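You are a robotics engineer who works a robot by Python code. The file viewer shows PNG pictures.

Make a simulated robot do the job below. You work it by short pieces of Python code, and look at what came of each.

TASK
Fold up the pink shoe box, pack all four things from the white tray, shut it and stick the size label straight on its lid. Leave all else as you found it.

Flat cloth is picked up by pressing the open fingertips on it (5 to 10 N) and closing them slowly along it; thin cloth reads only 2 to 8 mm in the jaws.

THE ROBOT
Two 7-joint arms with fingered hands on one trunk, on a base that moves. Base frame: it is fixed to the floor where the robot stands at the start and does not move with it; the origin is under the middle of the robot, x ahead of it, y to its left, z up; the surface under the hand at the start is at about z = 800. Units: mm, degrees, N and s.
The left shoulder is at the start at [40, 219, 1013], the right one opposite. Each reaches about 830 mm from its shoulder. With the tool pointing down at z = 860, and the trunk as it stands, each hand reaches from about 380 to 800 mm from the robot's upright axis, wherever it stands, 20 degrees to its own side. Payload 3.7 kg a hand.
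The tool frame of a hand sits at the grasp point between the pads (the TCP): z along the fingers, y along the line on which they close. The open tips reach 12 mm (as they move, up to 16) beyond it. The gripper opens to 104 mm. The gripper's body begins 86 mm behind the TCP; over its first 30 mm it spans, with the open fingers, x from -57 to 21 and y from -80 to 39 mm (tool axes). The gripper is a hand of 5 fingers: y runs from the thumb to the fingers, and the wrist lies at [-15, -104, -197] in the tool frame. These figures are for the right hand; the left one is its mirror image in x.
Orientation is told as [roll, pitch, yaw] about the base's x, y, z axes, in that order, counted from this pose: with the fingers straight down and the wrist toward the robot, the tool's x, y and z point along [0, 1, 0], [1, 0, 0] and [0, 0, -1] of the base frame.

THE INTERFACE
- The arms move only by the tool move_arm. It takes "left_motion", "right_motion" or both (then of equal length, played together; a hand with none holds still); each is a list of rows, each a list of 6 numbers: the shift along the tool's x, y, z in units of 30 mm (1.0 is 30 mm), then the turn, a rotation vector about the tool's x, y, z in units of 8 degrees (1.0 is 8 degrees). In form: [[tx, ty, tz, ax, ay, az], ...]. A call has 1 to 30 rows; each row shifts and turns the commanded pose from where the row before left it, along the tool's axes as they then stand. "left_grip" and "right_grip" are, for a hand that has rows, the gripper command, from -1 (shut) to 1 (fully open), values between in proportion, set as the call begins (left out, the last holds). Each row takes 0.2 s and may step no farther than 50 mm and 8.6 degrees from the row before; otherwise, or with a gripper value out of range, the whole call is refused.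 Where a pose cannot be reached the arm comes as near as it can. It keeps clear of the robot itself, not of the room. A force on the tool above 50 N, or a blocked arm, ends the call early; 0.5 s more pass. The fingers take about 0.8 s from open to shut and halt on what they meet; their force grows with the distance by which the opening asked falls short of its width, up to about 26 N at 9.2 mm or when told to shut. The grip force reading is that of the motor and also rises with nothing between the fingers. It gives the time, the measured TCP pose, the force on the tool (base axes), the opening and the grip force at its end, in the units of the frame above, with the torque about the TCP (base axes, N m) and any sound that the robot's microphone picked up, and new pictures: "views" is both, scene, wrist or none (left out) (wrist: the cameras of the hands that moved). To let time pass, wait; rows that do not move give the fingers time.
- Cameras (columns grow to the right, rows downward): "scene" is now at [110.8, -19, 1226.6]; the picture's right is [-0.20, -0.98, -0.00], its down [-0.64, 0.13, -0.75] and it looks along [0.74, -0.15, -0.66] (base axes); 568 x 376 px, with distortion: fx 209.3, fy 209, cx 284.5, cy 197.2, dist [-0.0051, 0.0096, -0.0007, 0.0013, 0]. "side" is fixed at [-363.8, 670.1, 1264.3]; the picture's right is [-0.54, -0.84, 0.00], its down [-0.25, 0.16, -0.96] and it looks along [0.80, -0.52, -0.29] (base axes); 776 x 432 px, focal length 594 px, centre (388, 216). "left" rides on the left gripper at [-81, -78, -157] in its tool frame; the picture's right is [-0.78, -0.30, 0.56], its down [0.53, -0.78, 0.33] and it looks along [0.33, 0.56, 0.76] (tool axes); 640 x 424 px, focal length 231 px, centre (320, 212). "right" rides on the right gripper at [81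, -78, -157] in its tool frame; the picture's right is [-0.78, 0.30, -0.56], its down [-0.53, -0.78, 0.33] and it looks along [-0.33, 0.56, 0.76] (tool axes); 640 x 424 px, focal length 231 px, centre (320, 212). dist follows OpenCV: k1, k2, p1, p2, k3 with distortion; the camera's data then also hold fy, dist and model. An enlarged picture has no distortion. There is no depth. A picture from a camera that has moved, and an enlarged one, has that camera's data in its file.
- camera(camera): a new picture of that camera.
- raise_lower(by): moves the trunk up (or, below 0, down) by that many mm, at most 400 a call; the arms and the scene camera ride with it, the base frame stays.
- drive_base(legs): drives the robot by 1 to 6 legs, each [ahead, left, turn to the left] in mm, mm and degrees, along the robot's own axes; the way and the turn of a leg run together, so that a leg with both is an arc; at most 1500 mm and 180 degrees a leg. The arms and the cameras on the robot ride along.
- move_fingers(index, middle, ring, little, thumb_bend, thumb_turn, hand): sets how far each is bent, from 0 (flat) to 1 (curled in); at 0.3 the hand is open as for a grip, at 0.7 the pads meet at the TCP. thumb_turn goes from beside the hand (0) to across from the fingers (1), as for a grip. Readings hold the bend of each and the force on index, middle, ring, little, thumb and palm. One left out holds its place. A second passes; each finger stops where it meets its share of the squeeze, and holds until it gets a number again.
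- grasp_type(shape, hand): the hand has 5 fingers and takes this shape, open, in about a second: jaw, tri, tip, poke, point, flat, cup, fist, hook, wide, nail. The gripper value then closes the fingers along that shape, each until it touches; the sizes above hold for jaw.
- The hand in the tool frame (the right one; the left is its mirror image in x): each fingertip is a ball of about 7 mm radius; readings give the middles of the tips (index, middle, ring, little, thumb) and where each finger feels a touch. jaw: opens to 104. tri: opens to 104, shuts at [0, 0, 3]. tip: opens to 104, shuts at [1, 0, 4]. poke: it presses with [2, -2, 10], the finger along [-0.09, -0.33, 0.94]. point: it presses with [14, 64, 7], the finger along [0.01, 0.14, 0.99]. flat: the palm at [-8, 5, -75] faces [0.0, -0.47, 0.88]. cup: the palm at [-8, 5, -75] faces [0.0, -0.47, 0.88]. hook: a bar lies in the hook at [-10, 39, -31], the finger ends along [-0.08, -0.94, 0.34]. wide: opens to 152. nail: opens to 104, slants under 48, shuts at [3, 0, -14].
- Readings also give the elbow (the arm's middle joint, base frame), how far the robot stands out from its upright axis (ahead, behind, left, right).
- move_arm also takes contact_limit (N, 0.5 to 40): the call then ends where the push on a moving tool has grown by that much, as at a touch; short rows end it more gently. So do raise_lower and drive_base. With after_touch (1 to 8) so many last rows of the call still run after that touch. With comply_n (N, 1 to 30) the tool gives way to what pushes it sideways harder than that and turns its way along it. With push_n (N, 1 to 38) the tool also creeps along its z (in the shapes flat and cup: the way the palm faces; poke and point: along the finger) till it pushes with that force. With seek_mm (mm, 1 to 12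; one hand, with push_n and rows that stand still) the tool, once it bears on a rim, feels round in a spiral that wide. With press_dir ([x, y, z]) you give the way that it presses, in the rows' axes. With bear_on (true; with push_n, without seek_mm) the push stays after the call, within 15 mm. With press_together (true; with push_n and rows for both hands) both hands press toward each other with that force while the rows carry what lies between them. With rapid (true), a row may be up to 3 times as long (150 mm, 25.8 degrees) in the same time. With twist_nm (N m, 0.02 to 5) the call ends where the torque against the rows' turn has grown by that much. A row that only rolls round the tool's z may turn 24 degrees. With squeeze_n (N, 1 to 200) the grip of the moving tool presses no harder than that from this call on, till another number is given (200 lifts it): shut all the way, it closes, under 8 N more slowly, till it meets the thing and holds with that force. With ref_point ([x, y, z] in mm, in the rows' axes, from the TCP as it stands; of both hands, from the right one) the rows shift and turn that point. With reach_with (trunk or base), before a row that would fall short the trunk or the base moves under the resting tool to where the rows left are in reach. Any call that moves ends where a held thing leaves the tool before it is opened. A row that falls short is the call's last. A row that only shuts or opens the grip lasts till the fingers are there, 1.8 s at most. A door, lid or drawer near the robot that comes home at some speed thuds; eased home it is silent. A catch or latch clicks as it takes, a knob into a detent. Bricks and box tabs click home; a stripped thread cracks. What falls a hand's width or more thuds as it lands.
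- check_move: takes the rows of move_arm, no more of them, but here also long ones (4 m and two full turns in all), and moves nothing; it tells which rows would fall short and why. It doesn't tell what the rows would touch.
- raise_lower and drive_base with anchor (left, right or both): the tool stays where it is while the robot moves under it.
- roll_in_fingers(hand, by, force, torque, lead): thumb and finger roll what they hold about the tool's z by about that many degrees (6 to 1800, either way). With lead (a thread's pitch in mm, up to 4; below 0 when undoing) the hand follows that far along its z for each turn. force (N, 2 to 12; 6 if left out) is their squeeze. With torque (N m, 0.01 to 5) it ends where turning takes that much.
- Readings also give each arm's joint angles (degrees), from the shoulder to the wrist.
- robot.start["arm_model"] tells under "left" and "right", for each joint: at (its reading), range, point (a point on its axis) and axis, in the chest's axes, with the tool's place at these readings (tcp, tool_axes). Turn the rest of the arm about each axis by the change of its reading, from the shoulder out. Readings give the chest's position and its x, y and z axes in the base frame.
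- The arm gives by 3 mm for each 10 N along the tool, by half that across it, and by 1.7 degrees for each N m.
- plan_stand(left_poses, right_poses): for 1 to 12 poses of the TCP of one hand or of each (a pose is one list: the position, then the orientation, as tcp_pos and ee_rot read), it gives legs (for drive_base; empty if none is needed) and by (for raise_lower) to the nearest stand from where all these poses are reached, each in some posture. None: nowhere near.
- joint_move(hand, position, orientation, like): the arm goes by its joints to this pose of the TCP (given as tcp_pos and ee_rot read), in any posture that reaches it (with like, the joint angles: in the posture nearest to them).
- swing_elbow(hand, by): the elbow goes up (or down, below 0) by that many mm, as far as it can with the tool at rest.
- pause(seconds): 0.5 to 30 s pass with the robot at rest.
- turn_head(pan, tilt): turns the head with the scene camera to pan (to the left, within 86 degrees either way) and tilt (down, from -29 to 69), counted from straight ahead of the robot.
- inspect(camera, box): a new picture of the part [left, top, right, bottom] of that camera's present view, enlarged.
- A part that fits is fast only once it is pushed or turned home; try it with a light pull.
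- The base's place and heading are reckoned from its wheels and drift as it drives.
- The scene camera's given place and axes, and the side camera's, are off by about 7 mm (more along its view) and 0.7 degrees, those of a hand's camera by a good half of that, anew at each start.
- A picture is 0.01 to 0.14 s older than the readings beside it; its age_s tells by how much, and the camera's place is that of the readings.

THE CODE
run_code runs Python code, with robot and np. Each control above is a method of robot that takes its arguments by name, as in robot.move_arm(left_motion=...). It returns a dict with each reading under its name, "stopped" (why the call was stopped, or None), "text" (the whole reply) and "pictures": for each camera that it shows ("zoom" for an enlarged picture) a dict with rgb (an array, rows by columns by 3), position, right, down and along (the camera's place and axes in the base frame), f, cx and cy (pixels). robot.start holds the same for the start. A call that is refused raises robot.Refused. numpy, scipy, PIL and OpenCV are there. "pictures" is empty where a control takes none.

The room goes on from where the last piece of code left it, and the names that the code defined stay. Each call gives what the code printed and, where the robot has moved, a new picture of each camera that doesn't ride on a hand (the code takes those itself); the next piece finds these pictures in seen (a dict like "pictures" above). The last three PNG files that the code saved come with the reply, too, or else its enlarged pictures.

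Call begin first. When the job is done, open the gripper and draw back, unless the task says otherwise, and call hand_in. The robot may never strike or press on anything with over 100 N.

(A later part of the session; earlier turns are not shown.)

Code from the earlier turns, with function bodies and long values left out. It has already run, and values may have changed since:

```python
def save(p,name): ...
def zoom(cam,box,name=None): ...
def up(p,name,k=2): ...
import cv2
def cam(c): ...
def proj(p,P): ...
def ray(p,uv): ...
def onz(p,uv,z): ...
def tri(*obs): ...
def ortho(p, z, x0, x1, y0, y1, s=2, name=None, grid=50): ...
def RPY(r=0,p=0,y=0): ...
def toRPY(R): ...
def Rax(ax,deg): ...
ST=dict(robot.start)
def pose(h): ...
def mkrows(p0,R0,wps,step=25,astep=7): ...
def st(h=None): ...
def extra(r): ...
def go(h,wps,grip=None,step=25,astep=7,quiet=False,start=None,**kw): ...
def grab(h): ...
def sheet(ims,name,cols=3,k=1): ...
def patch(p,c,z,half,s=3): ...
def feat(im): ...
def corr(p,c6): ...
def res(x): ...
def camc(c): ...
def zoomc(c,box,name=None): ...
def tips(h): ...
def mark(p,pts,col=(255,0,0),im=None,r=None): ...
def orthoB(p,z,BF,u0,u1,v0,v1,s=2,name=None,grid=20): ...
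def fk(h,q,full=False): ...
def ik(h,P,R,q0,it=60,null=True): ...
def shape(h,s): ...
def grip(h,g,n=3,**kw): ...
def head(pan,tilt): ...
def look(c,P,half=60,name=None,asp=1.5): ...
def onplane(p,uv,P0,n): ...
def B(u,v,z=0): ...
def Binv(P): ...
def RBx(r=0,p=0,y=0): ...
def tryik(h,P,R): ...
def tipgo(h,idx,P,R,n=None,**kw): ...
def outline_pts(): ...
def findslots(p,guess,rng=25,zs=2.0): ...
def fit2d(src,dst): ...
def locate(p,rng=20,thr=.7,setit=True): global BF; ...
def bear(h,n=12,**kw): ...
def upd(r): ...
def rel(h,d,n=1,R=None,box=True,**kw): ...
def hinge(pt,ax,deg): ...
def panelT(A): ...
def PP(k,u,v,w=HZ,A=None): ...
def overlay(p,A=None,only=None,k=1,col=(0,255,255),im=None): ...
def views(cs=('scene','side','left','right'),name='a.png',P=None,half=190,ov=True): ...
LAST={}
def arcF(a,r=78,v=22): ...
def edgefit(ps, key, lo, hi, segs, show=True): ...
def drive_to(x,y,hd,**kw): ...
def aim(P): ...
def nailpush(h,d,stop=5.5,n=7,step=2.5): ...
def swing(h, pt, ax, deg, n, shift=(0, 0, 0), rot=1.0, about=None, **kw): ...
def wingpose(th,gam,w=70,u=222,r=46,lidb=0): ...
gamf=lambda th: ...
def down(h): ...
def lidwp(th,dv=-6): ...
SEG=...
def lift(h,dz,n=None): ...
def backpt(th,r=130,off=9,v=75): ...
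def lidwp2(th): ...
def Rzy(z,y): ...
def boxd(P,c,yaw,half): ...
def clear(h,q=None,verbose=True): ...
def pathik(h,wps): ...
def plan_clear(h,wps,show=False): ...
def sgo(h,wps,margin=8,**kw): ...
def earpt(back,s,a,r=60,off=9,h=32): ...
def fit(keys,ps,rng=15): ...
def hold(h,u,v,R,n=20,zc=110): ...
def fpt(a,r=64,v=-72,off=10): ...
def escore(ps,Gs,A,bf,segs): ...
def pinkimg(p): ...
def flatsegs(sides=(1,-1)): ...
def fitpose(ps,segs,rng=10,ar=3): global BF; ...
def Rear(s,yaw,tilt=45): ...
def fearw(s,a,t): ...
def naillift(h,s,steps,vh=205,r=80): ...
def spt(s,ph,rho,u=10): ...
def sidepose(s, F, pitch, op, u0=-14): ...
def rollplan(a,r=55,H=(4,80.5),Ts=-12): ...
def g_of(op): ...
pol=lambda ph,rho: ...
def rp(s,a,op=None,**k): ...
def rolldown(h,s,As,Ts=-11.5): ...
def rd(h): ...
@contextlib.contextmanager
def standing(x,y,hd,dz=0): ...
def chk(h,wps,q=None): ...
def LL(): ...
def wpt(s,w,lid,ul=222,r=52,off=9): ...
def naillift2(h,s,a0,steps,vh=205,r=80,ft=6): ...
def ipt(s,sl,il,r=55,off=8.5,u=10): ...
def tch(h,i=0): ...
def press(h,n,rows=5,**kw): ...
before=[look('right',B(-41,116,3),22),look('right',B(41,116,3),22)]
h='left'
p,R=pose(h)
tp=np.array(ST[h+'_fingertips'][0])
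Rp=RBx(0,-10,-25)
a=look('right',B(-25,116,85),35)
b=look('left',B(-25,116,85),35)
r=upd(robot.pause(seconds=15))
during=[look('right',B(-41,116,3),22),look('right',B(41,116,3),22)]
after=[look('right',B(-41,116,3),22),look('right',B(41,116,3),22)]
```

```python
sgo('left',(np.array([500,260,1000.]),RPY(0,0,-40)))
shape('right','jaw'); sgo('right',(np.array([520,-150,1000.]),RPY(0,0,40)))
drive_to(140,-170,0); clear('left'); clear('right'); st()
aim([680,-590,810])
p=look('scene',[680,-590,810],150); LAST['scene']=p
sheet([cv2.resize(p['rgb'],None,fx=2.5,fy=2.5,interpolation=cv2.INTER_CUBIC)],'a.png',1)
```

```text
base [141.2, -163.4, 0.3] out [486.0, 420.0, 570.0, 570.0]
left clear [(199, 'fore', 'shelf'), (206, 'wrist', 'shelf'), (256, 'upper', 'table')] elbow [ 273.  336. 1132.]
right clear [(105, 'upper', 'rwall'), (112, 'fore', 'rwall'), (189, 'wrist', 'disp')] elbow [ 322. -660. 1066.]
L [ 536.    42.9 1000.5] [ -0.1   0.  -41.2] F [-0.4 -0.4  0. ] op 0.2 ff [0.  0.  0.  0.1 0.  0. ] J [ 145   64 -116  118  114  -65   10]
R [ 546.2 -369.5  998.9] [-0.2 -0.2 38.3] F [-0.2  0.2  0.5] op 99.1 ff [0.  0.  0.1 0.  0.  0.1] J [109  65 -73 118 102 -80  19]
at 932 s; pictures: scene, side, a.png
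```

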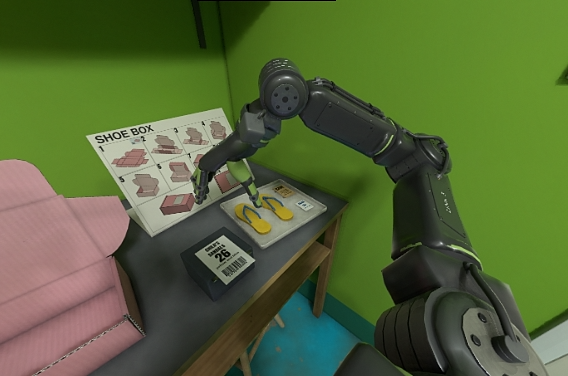

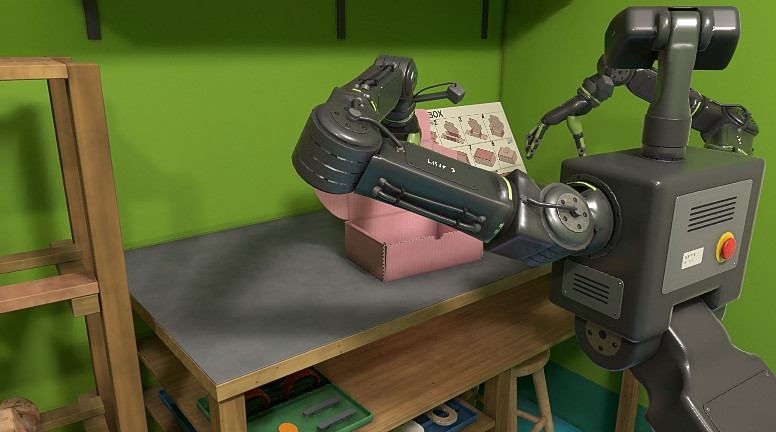

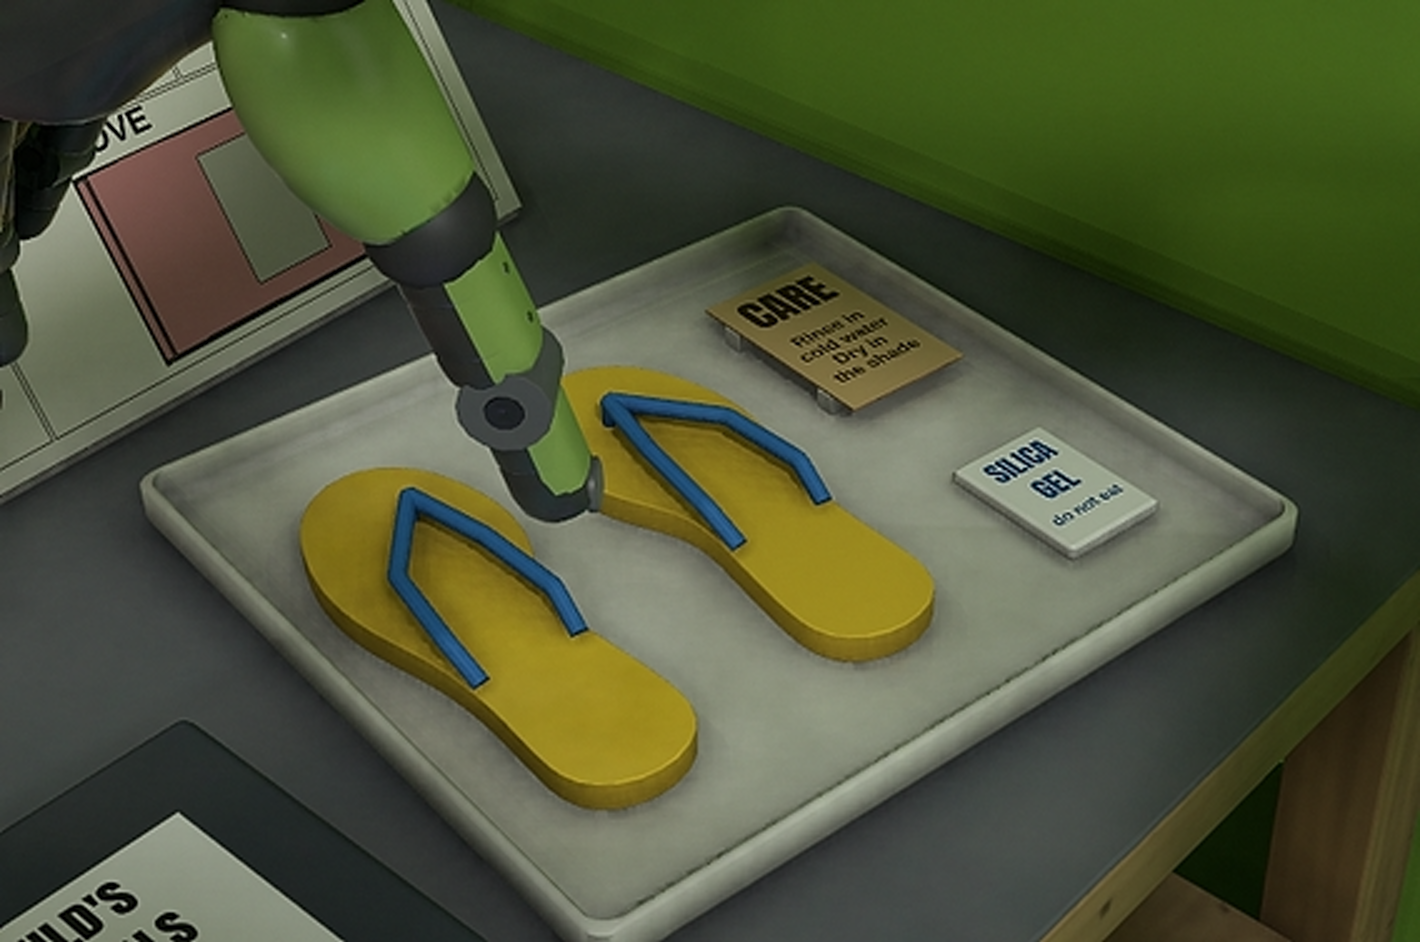

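```python
h='right'
sgo(h,(np.array([640,-640,960.]),RPY(0,0,0))); clear(h); st(h)
pA=camc('right'); zA=look('right',[670,-600,810],130)
sgo(h,(np.array([640,-480,960.]),RPY(0,10,-35))); clear(h)
pB=camc('right'); zB=look('right',[670,-600,810],130)
sgo(h,(np.array([560,-400,1020.]),RPY(0,0,20)))
zS=look('scene',[680,-590,810],130)
sheet([cv2.resize(x['rgb'],(900,596),interpolation=cv2.INTER_CUBIC) for x in (zA,zB,zS,pA)],'a.png',2)
sheet([ortho(x,815,540,820,-760,-440,2.8) for x in (zA,zS)],'b.png',2)
```

```text
right clear [(86, 'upper', 'rwall'), (93, 'fore', 'rwall'), (103, 'wrist', 'rwall')] elbow [ 269. -686. 1035.]
R [ 641.2 -641.   959. ] [-0.2  0.   0.3] F [ 0.7 -0.6  0.6] op 99.1 ff [0.  0.  0.  0.  0.1 0. ] J [ 99  77 -74  87  84 -78  10]
right clear [(128, 'upper', 'rwall'), (135, 'fore', 'rwall'), (141, 'wrist', 'card')] elbow [ 369. -632. 1063.]
at 939 s; pictures: scene, side, a.png, b.png
```

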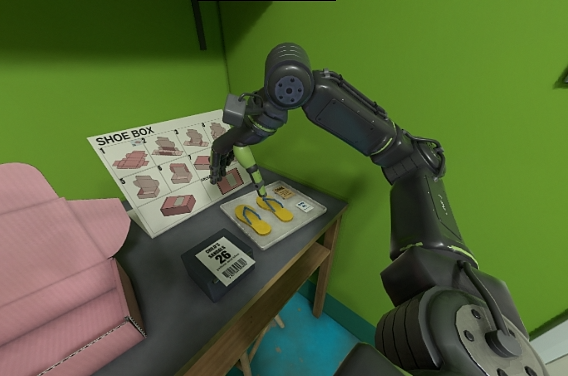

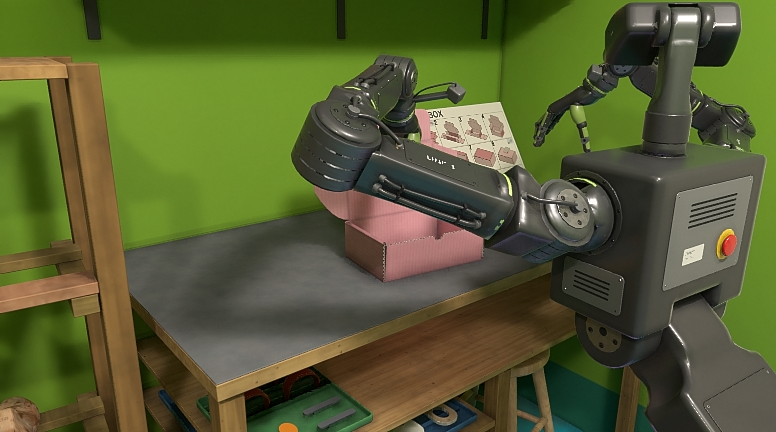

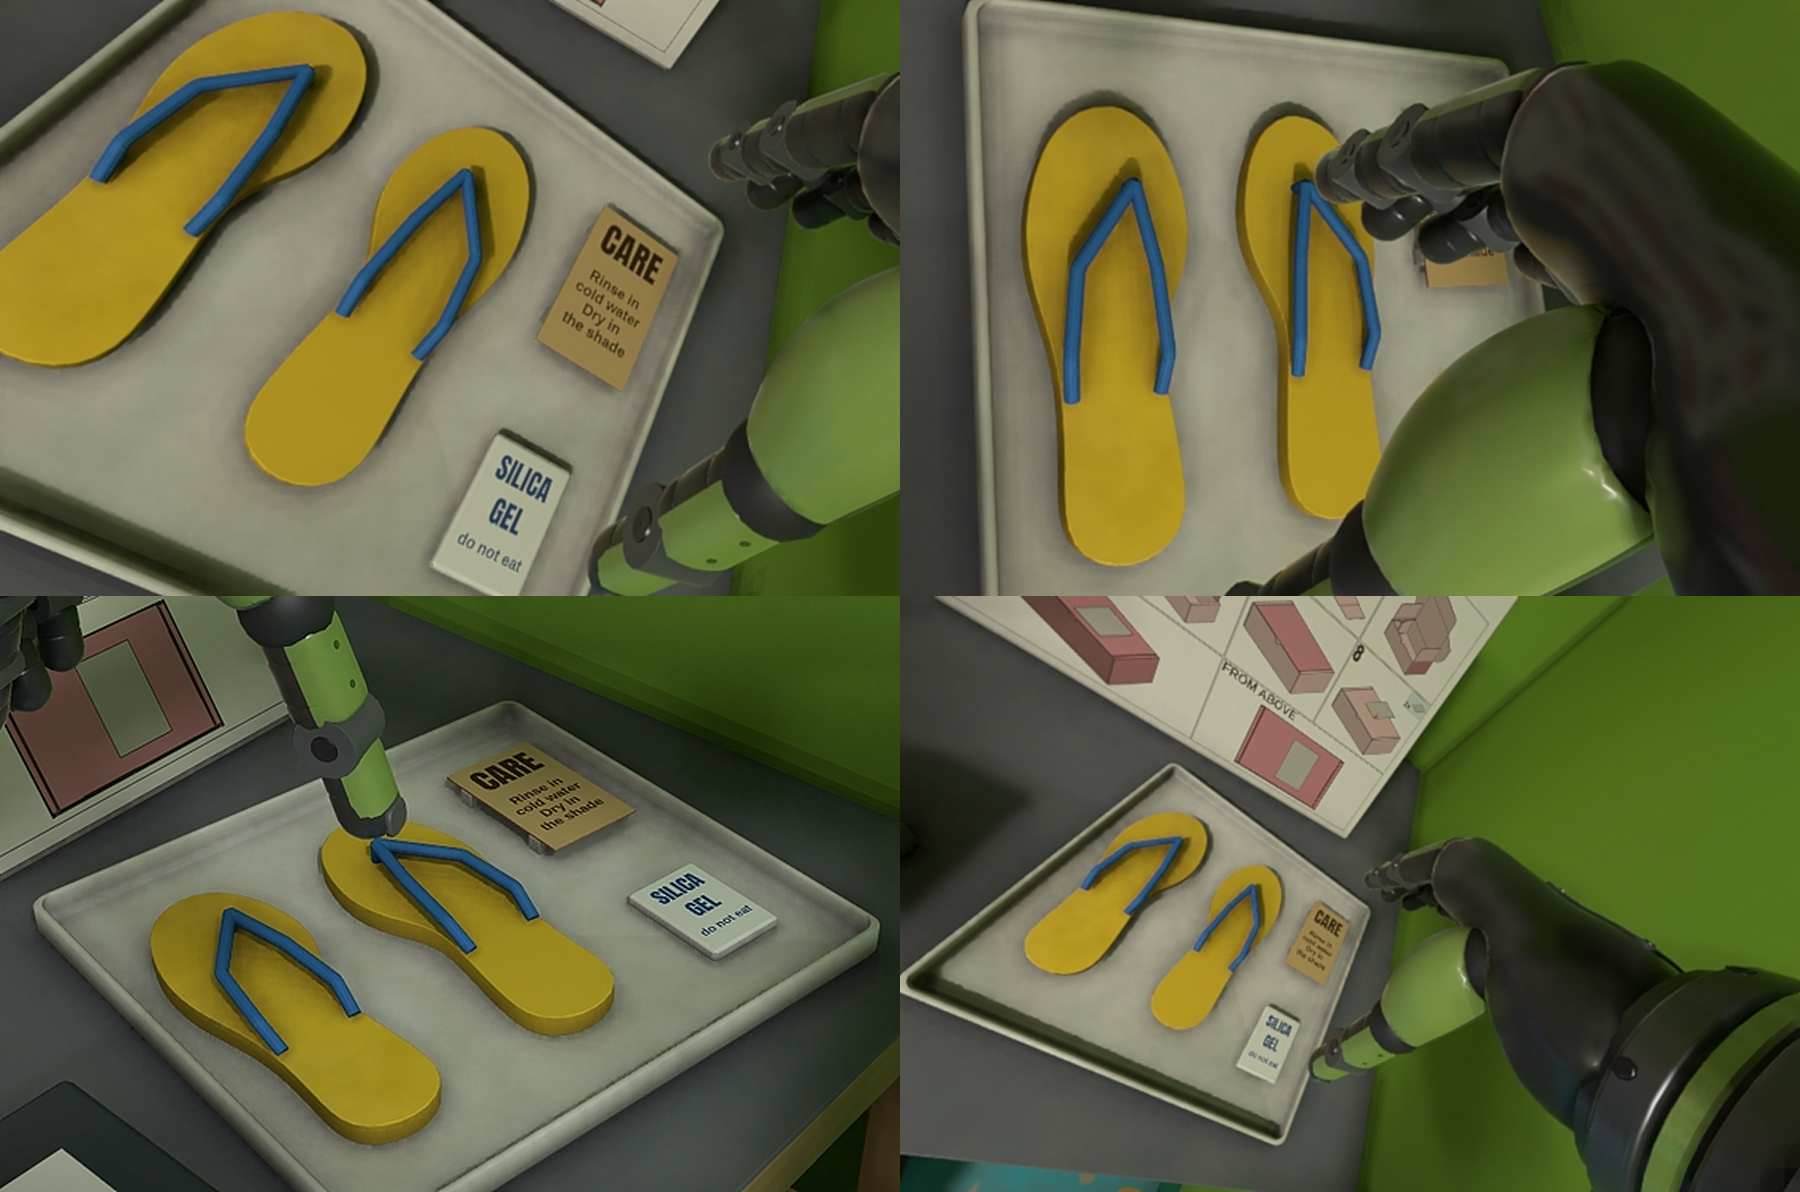

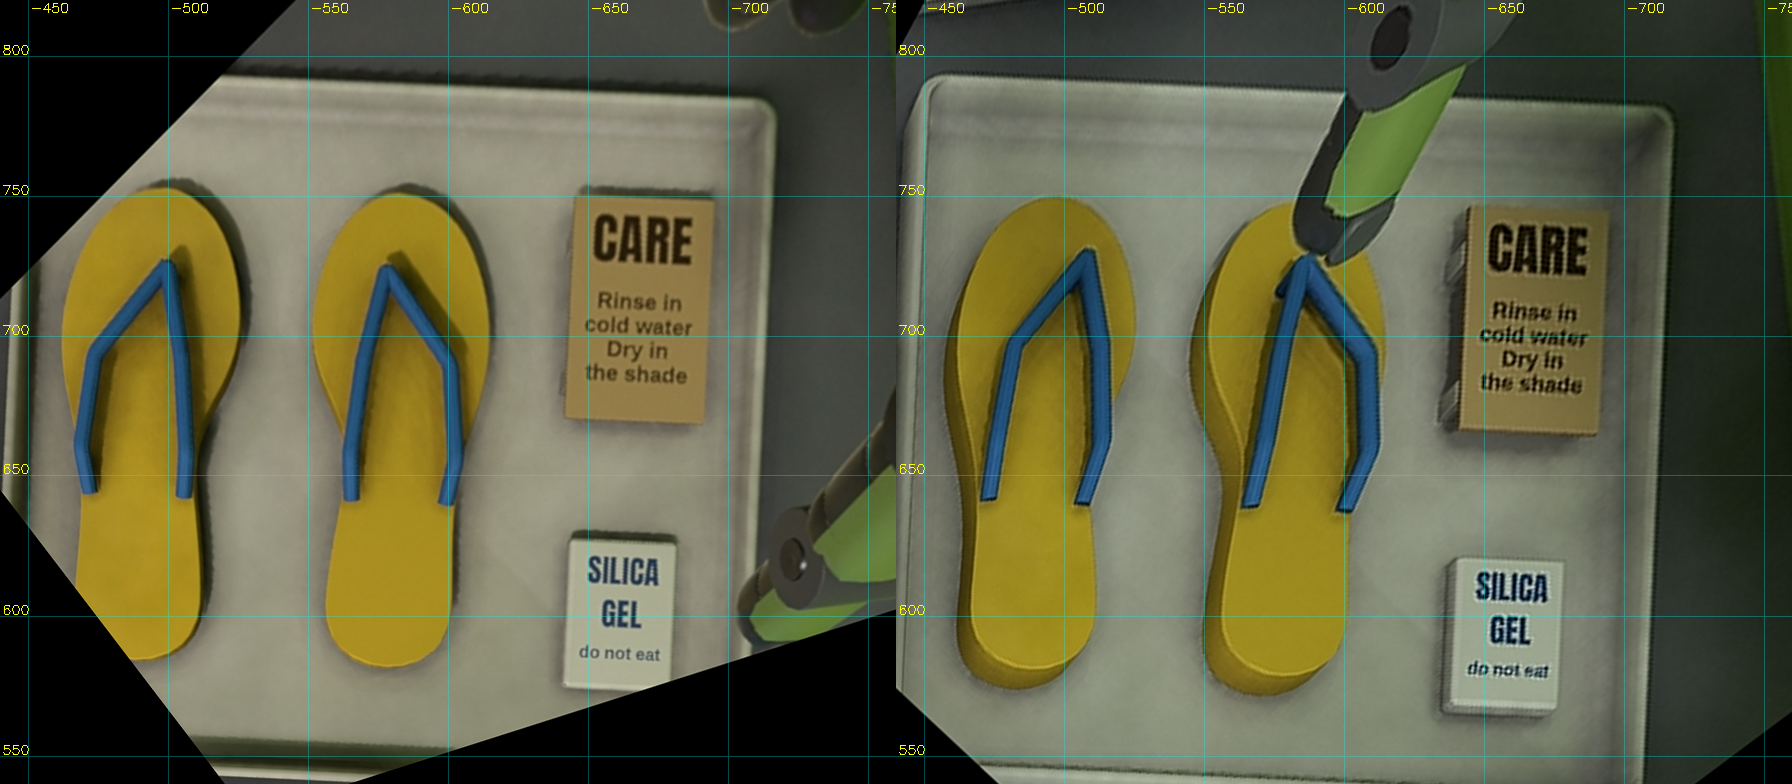

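```python
a=lambda x,y:(zA,np.array([x,y])*zA['rgb'].shape[1]/900); b=lambda x,y:(zB,np.array([x,y])*zB['rgb'].shape[1]/900); s_=lambda x,y:(zS,np.array([x,y])*zS['rgb'].shape[1]/900)
T={'careTL':[a(608,208),s_(447,183)],'careTR':[a(678,252),s_(528,148)],'careBR':[a(624,390),s_(635,217),b(606,285)],'careBL':[a(538,340),s_(554,255),b(528,287)],
'silTL':[a(501,433),s_(628,301)],'silTR':[a(573,472),s_(691,267)],'silBL':[a(431,565),s_(714,358)],
'L apex':[a(310,68),b(236,180),s_(232,314)],'L b1':[a(98,180),b(172,402),s_(282,455)],'L b2':[a(192,233),b(262,391),s_(354,417)],'L knee':[a(200,83),b(177,268),s_(221,378)],
'R apex':[a(466,172),b(404,185),s_(377,245)],'R b1':[a(343,315),b(399,375),s_(470,352)],'R b2':[a(420,357),b(466,367),s_(533,320)],
'trayTR':[a(722,222),s_(508,106)]}
for k,v in T.items(): print(k,*tri(*v))
sheet([ortho(x,z,560,780,-720,-440,3.1,grid=20) for x,z in ((zA,816),(zB,816))],'b.png',2)
```

```text
careTL [ 753.2 -649.8  808.9] [0.5, 0.5]
careTR [ 751.6 -698.2  809.7] [3.2, 3.2]
careBR [ 669.4 -693.6  810.3] [2.0, 0.8, 1.5]
careBL [ 671.5 -643.8  811.2] [0.7, 0.4, 0.8]
silTL [ 629.7 -648.5  805.9] [0.8, 0.8]
silTR [ 628.1 -687.1  806.1] [1.2, 1.2]
silBL [ 575.1 -644.   808.3] [0.8, 0.8]
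L apex [ 720.4 -502.   824.2] [1.2, 1.4, 2.4]
L b1 [ 643.2 -472.3  814.9] [0.8, 1.1, 1.1]
L b2 [ 642.2 -506.3  814.7] [0.7, 0.6, 1.0]
L knee [ 689.7 -476.3  823.1] [1.5, 1.1, 1.8]
R apex [ 717.7 -577.1  824.1] [1.2, 1.9, 2.4]
R b1 [ 640.7 -566.1  815.5] [0.6, 0.7, 0.7]
R b2 [ 639.8 -600.5  814.5] [0.9, 0.9, 1.0]
trayTR [ 784.1 -715.9  812.9] [2.0, 2.0]
at 939 s; pictures: b.png
```

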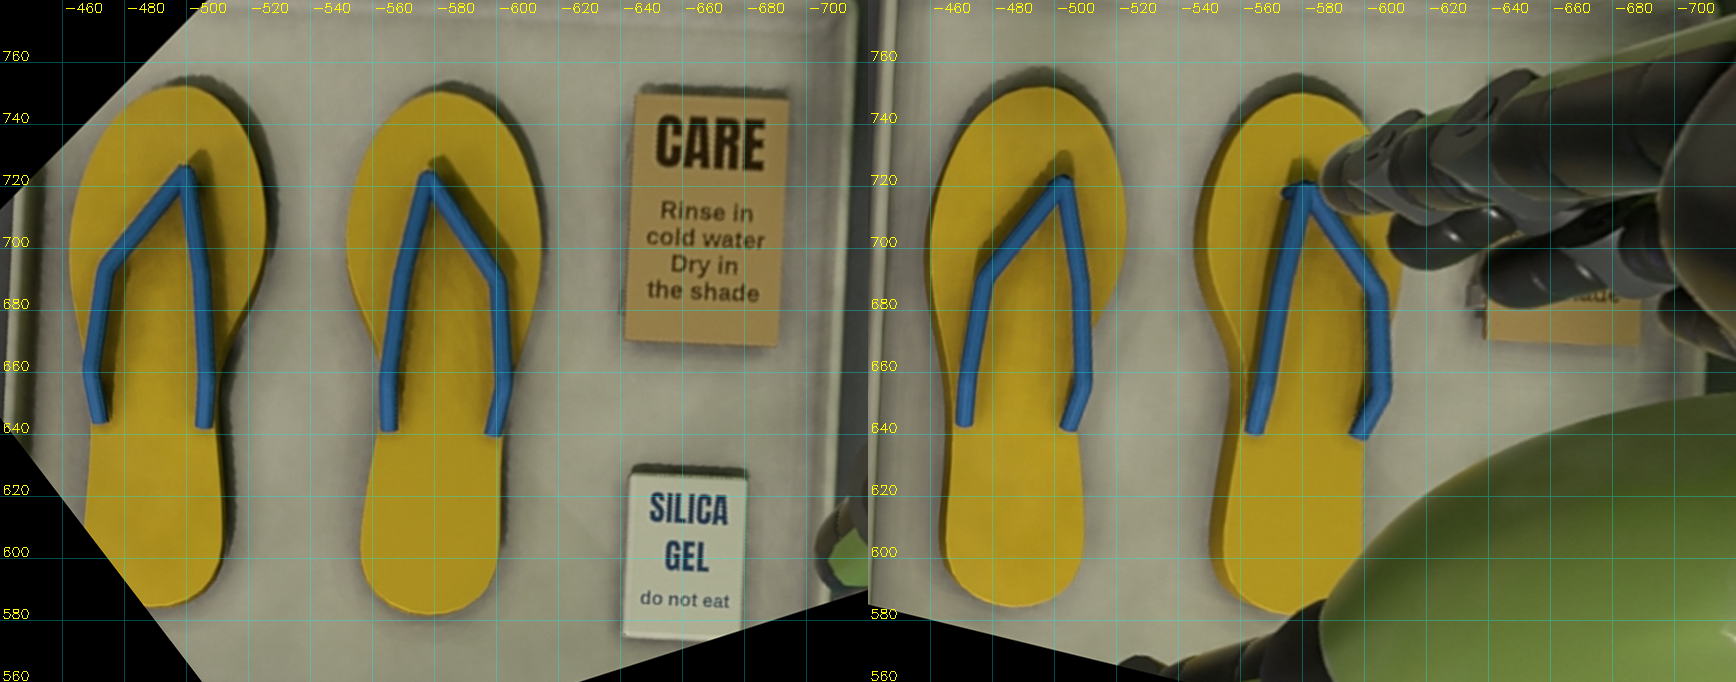

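```python
shape(h,'tri'); grip(h,g_of(54),3); print(ST[h+'_fingertips'],ST[h+'_opening'])
R=RPY(0,0,88)
pathik(h,[(np.array([620,-494,920.]),R),(np.array([660,-494,815.]),R),(np.array([660,-582,815.]),R)])
sgo(h,[(np.array([660,-494,920.]),R),(np.array([660,-494,850.]),R)]); clear(h); print(tips(h))
z1=look('right',[660,-494,815],80); z2=look('scene',[660,-494,825],70)
T_=tips(h)[[0,1,4]].copy(); T_[:,2]=812
sheet([mark(z1,T_,r=7),mark(z2,T_,r=7)],'a.png',2,k=1.4)
```

```text
[[8.7, 34.0, 4.4], [-8.4, 34.4, 4.3], [-24.5, -7.7, -54.4], [-37.3, -8.3, -62.7], [0.4, -33.7, 3.8]] 52.7
[ 87.  59. -66.  74. 118. -98. -66.] 0.0 0.0 elb [ 359. -642. 1016.] wr [  25. -566.  316.] cam [ -71. -538.  276.] (119, 'upper', 'rwall')
[ 78.  54. -69.  64. 115. -89. -77.] 0.0 0.0 elb [ 381. -624.  981.] wr [  65. -565.  211.] cam [ -31. -537.  171.] (76, 'wrist', 'table')
[ 81.  53. -69.  45. 114. -99. -93.] 0.0 0.0 elb [ 386. -620.  990.] wr [  67. -653.  211.] cam [ -29. -625.  171.] (49, 'fore', 'rwall')
right clear [(111, 'fore', 'card'), (112, 'wrist', 'table'), (115, 'wrist', 'disp')] elbow [ 382. -625.  992.]
[[ 652.5 -460.2  845.6]
 [ 669.6 -460.4  845.7]
 [ 684.1 -503.   904.4]
 [ 696.9 -504.1  912.8]
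 [ 658.4 -528.2  846.2]]
at 945 s; pictures: scene, side, a.png
```

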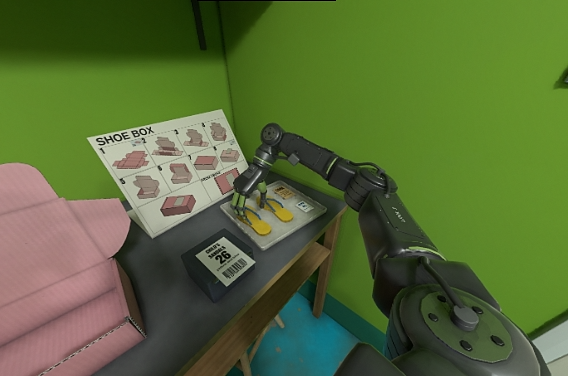

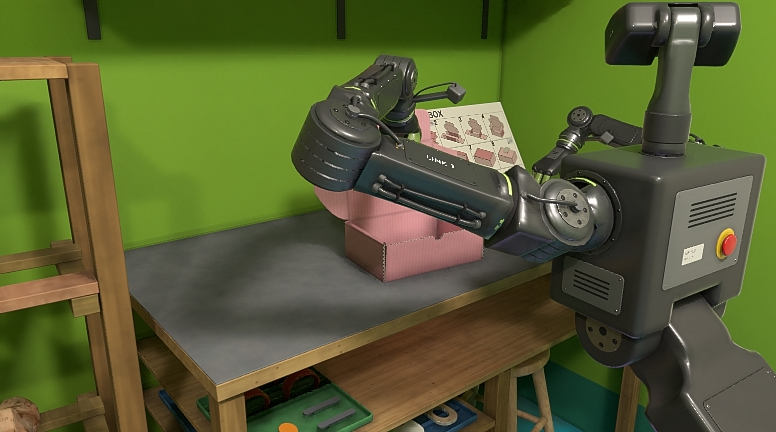

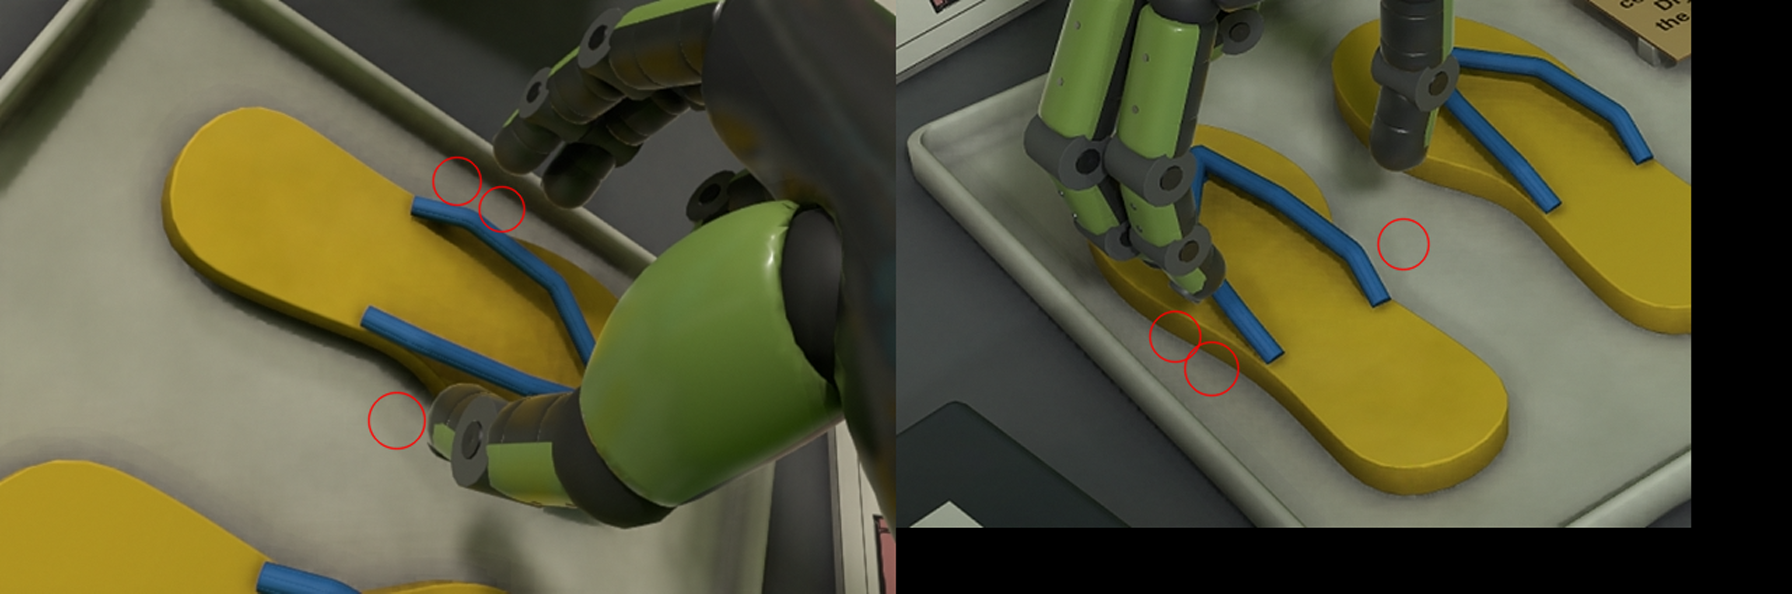

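```python
go(h,[(np.array([657,-492,832.]),R,2),(np.array([657,-492,814.5]),R,6)],contact_limit=3,quiet=True); print(tips(h)[[0,1,4]],ST[h+'_force'],ST[h+'_finger forces'])
```

```text
>> stopped in row 8 (right hand): the force on the tool changed by as much as was asked; the commanded pose now lies on the row's line, as far along as the tool got
[[ 648.8 -456.9  813.1]
 [ 666.3 -458.7  813.3]
 [ 654.7 -524.9  813.5]] [-1.0, -1.0, 2.1] [0.1, 2.1, 0.1, 0.0, 0.0, 0.1]
at 947 s; pictures: scene, side
```

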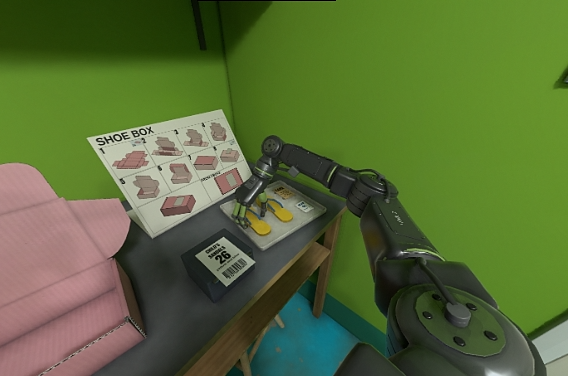

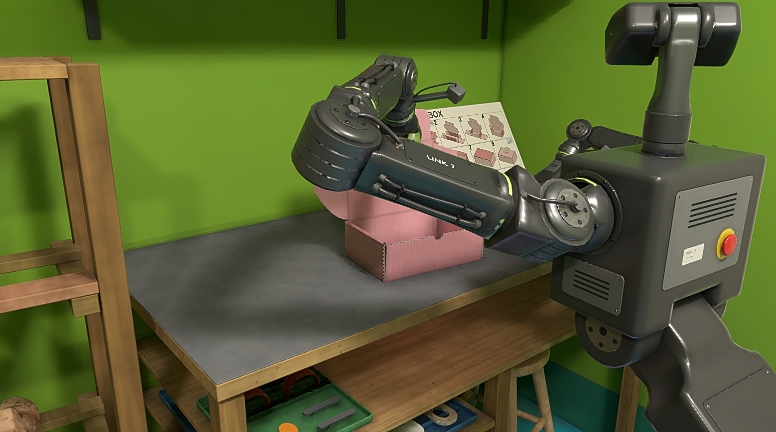

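```python
p_,R_=pose(h); print(ST[h+'_touch'], p_+R_@np.array(ST[h+'_touch'][1]))
z1=look('right',[660,-480,815],45); z2=look('scene',[660,-480,815],45)
sheet([z1,z2],'a.png',2,k=1.4)
```

```text
[None, [-9.9, 46.0, 1.4], None, None, None] [ 667.8 -445.6  816.2]
at 947 s; pictures: a.png
```

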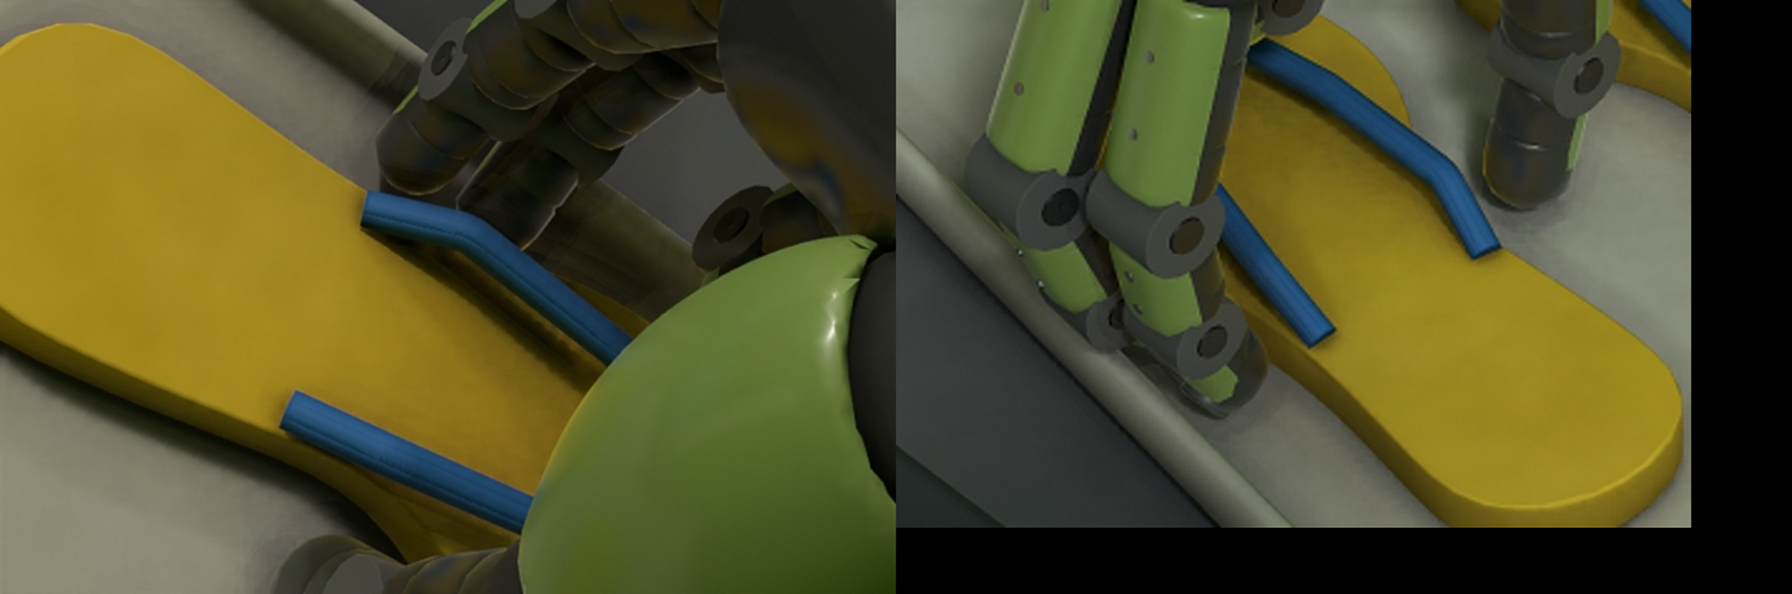

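```python
go(h,(np.array([657,-496.5,817.5]),R,2),grip=g_of(48),quiet=True)
go(h,(np.array([657,-496.5,815]),R,3),contact_limit=2,quiet=True); print(tips(h)[[0,1,4]],ST[h+'_force'],ST[h+'_finger forces'])
grip(h,-1,5,squeeze_n=10); print(tips(h)[[0,1,4]],ST[h+'_opening'],ST[h+'_force'],ST[h+'_finger forces'])
p_,R_=pose(h); go(h,(p_+[0,0,40],R,5),quiet=True); print(ST[h+'_opening'],ST[h+'_force'],ST[h+'_finger forces'])
z1=look('right',[660,-490,850],90); z2=look('scene',[660,-490,840],80)
sheet([z1,z2],'a.png',2,k=1.4)
```

```text
>> stopped in row 3 (right hand): the force on the tool changed by as much as was asked; the commanded pose now lies on the row's line, as far along as the tool got
[[ 650.8 -464.2  812.6]
 [ 668.2 -464.8  813.1]
 [ 657.1 -527.4  814. ]] [0.0, 0.2, 0.0] [0.0, 0.4, 0.0, 0.0, 0.4, 0.0]
[[ 650.2 -472.5  812.6]
 [ 666.7 -469.8  813.5]
 [ 656.6 -522.7  813.9]] 36.8 [-0.8, 0.4, 1.6] [5.3, 5.4, 0.0, 0.0, 10.2, 0.1]
36.5 [-0.2, 0.3, 0.1] [5.4, 4.6, 0.1, 0.0, 10.2, 0.0]
at 953 s; pictures: scene, side, a.png
```

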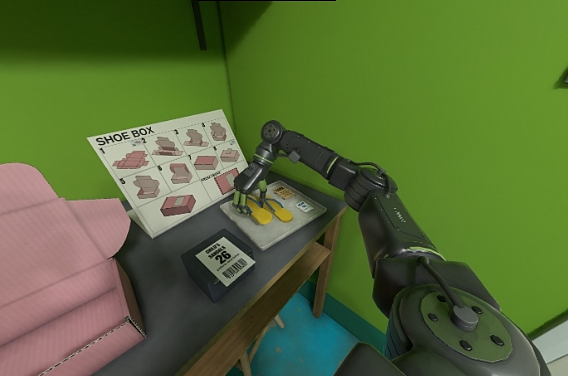

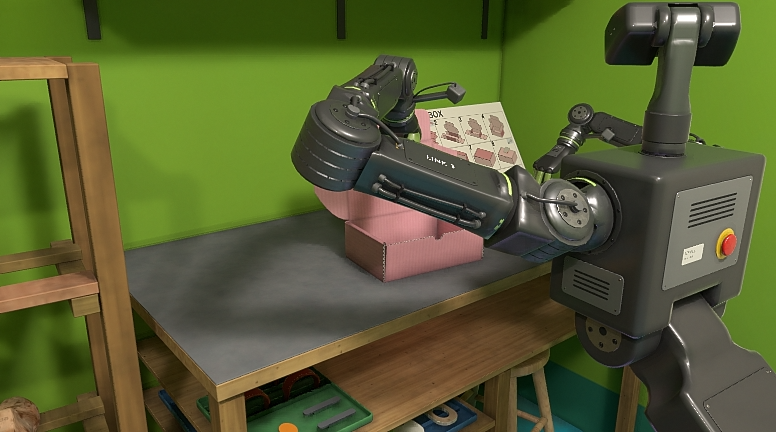

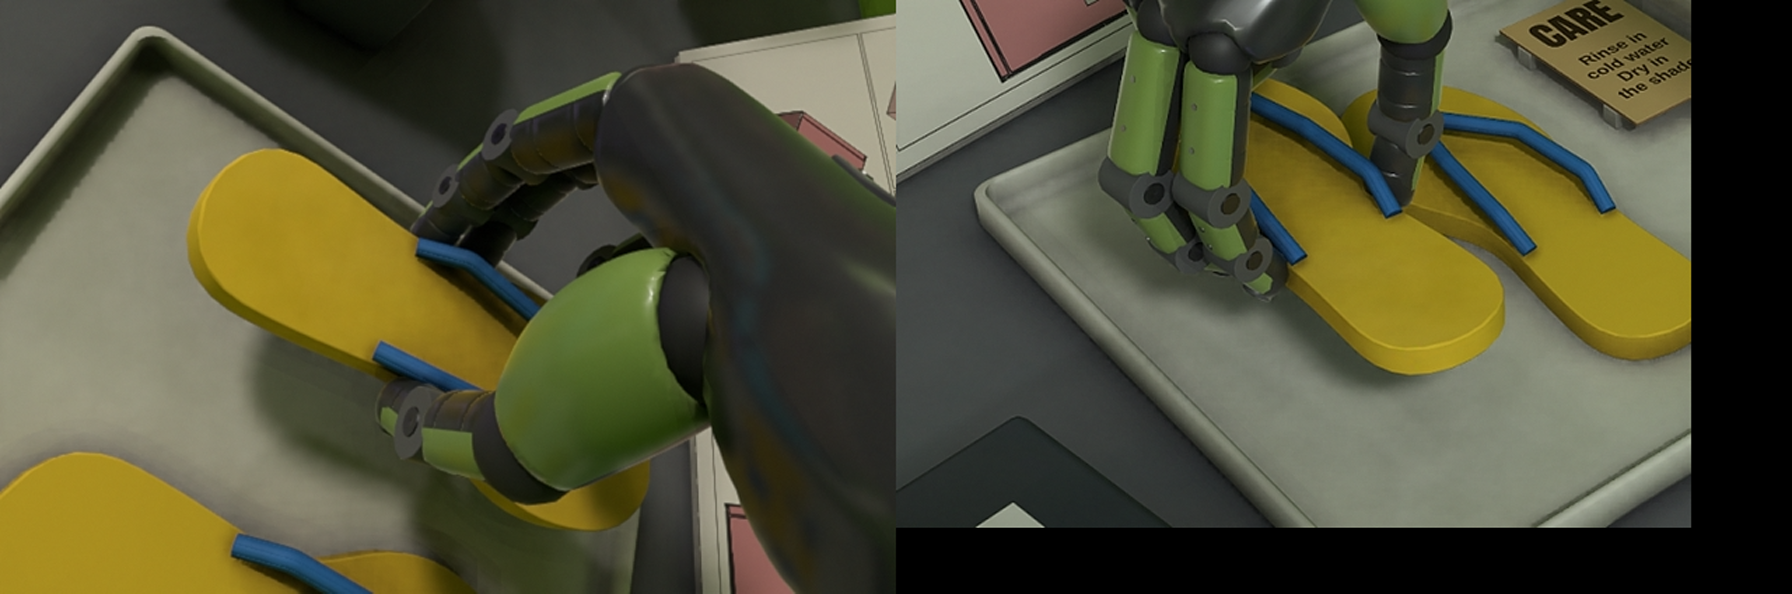

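```python
sgo('left',(np.array([520,200,1000.]),RPY(0,0,-40)))
sgo(h,[(np.array([640,-496,950.]),R),(np.array([570,-300,950.]),RPY(0,0,40)),(B(0,0,130),RBx(0,0,0))],step=20,astep=5); st(h)
aim(B(0,0,50))
views(P=B(0,0,70),half=130)
```

```text
R [615.9 -33.4 932.2] [ 0.2 -0.1 -0.8] F [-0.8  0.3 -0.7] op 36.2 ff [ 5.7  4.4  0.   0.  10.   0. ] J [106  -3 -86  84  68 -93  87]
at 963 s; pictures: scene, side, a.png
```

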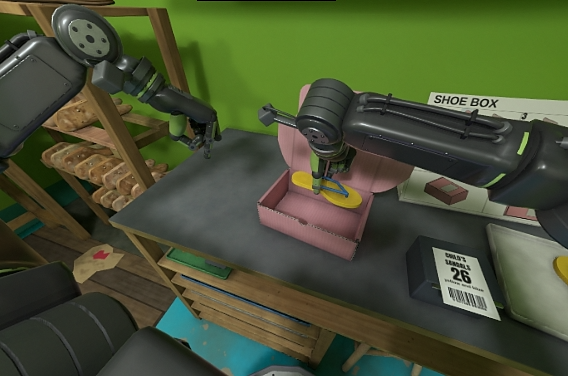

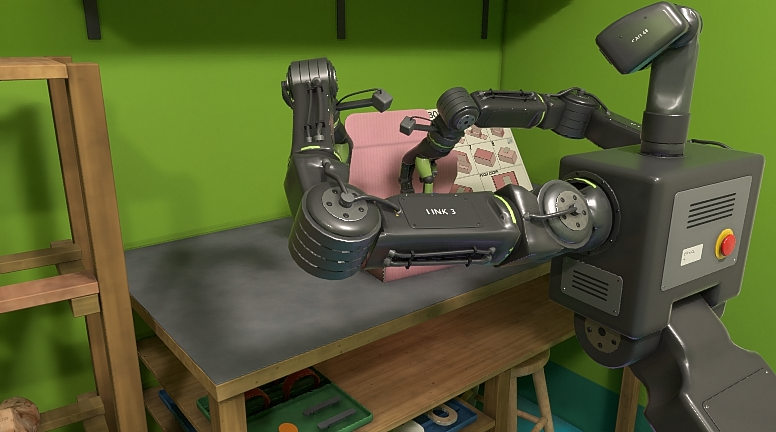

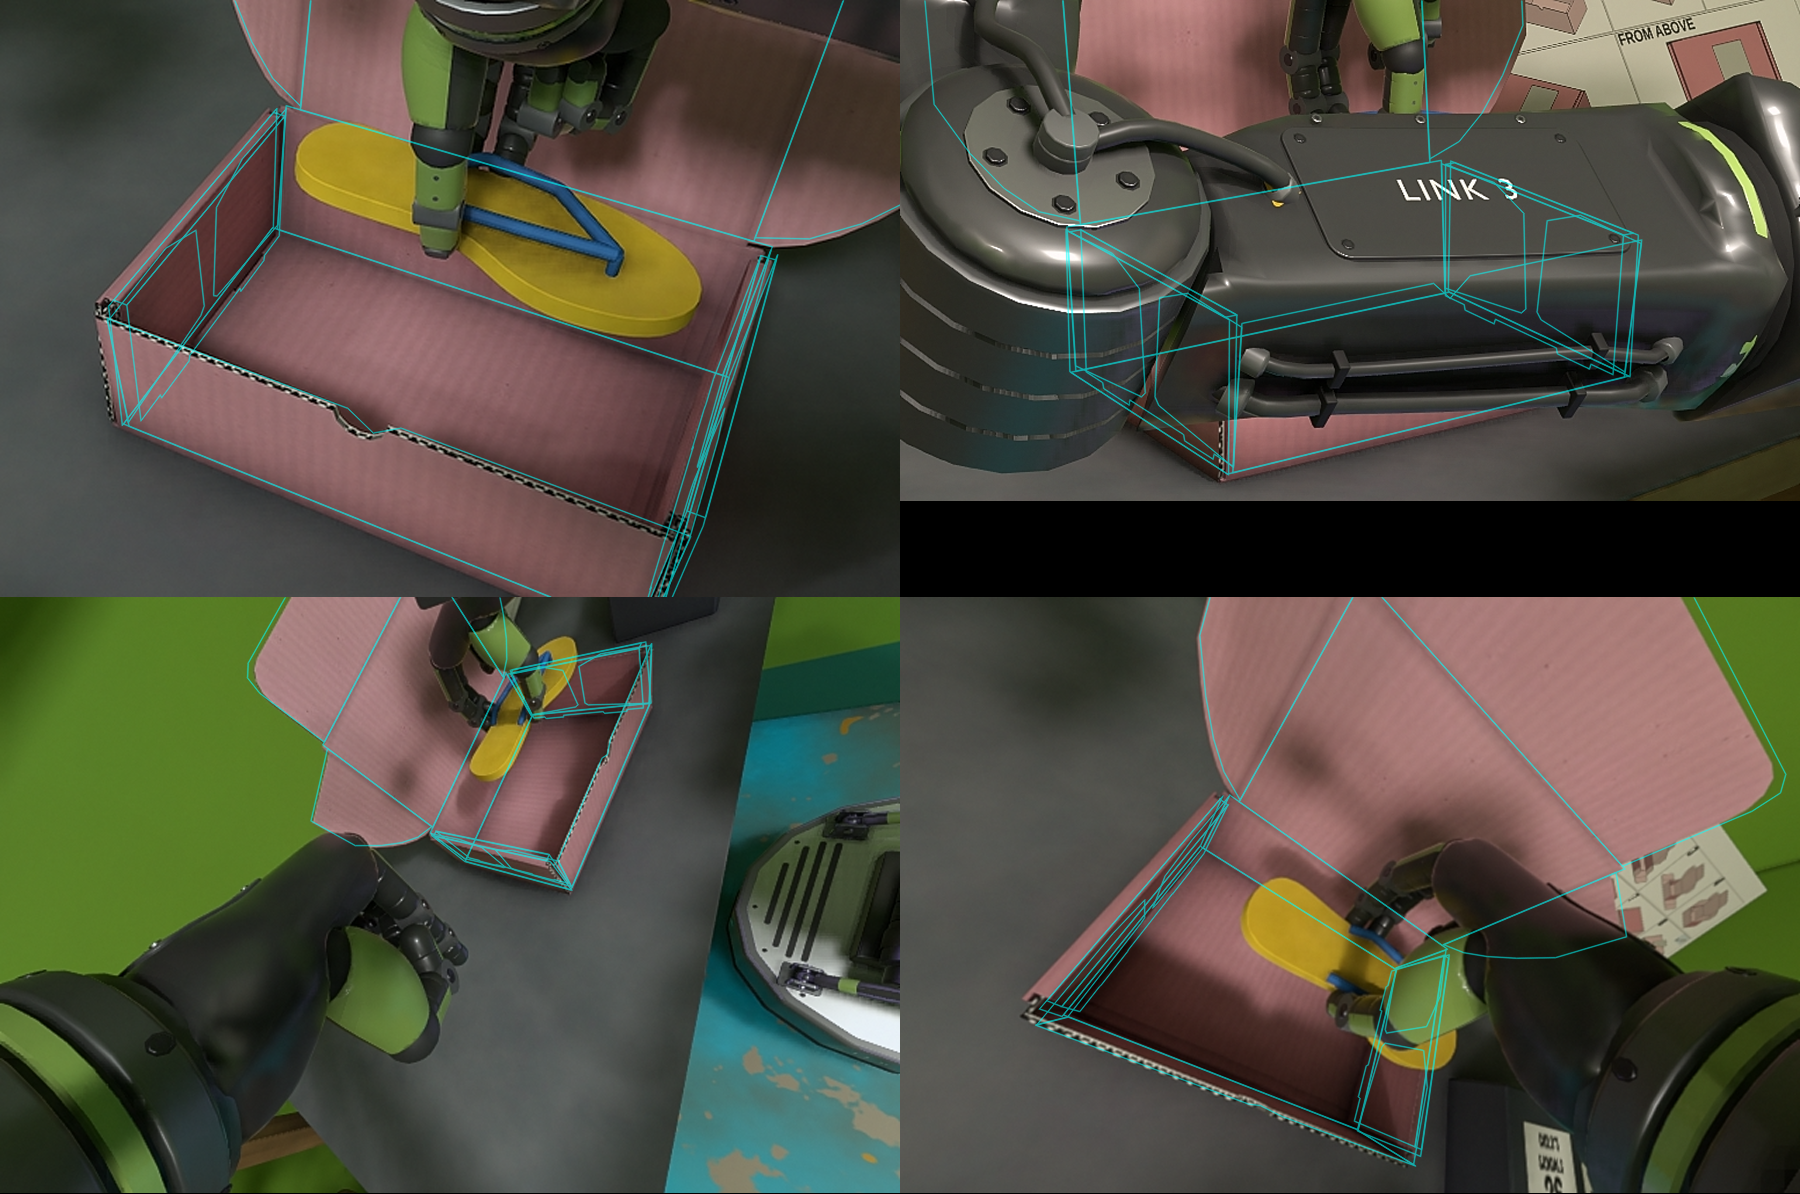

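```python
BOXSEG=[('base',((-81,-118),(-81,118))),('sl',((-79,202),(79,202))),('sr',((-79,-202),(79,-202))),('sl',((-80,126),(-81,200))),('sr',((-80,-126),(-81,-200))),('base',((-75,125),(75,125))),('base',((-75,-125),(75,-125))),('f',((-157,20),(-157,118))),('f',((-157,-20),(-157,-118)))]
BF=[616.5,-28,-1.2]; ps=[LAST['scene'],LAST['left'],LAST['right']]
fitpose(ps,BOXSEG,rng=5,ar=1.5); fit(['f'],ps,rng=5)
sheet([overlay(p,k=1.4) for p in ps],'b.png',2)
R=RBx(0,0,0)
sgo(h,(B(15,11,40),R),contact_limit=4)
go(h,(B(15,11,12),R,10),contact_limit=2,quiet=True); print(Binv(tips(h))[[0,1,4]],ST[h+'_force'],ST[h+'_finger forces'])
z1=look('right',B(15,0,15),90); z2=look('scene',B(15,0,25),90)
sheet([z1,z2],'a.png',2,k=1.4)
```

```text
BF [619.2 -27.6  -2.2] was [616.5 -28.   -1.2] 530 658
{'f': 83.0}
  >> stopped in row 10 (right hand): the force on the tool changed by as much as was asked; the commanded pose now lies on the row's line, as far along as the tool got
[[ 38.6  20.    9.9]
 [ 40.5   3.5  11.1]
 [-13.1  10.9  11.5]] [0.0, 0.4, 1.4] [5.6, 4.5, 0.1, 0.0, 9.9, 0.1]
at 970 s; pictures: scene, side, b.png, a.png
```

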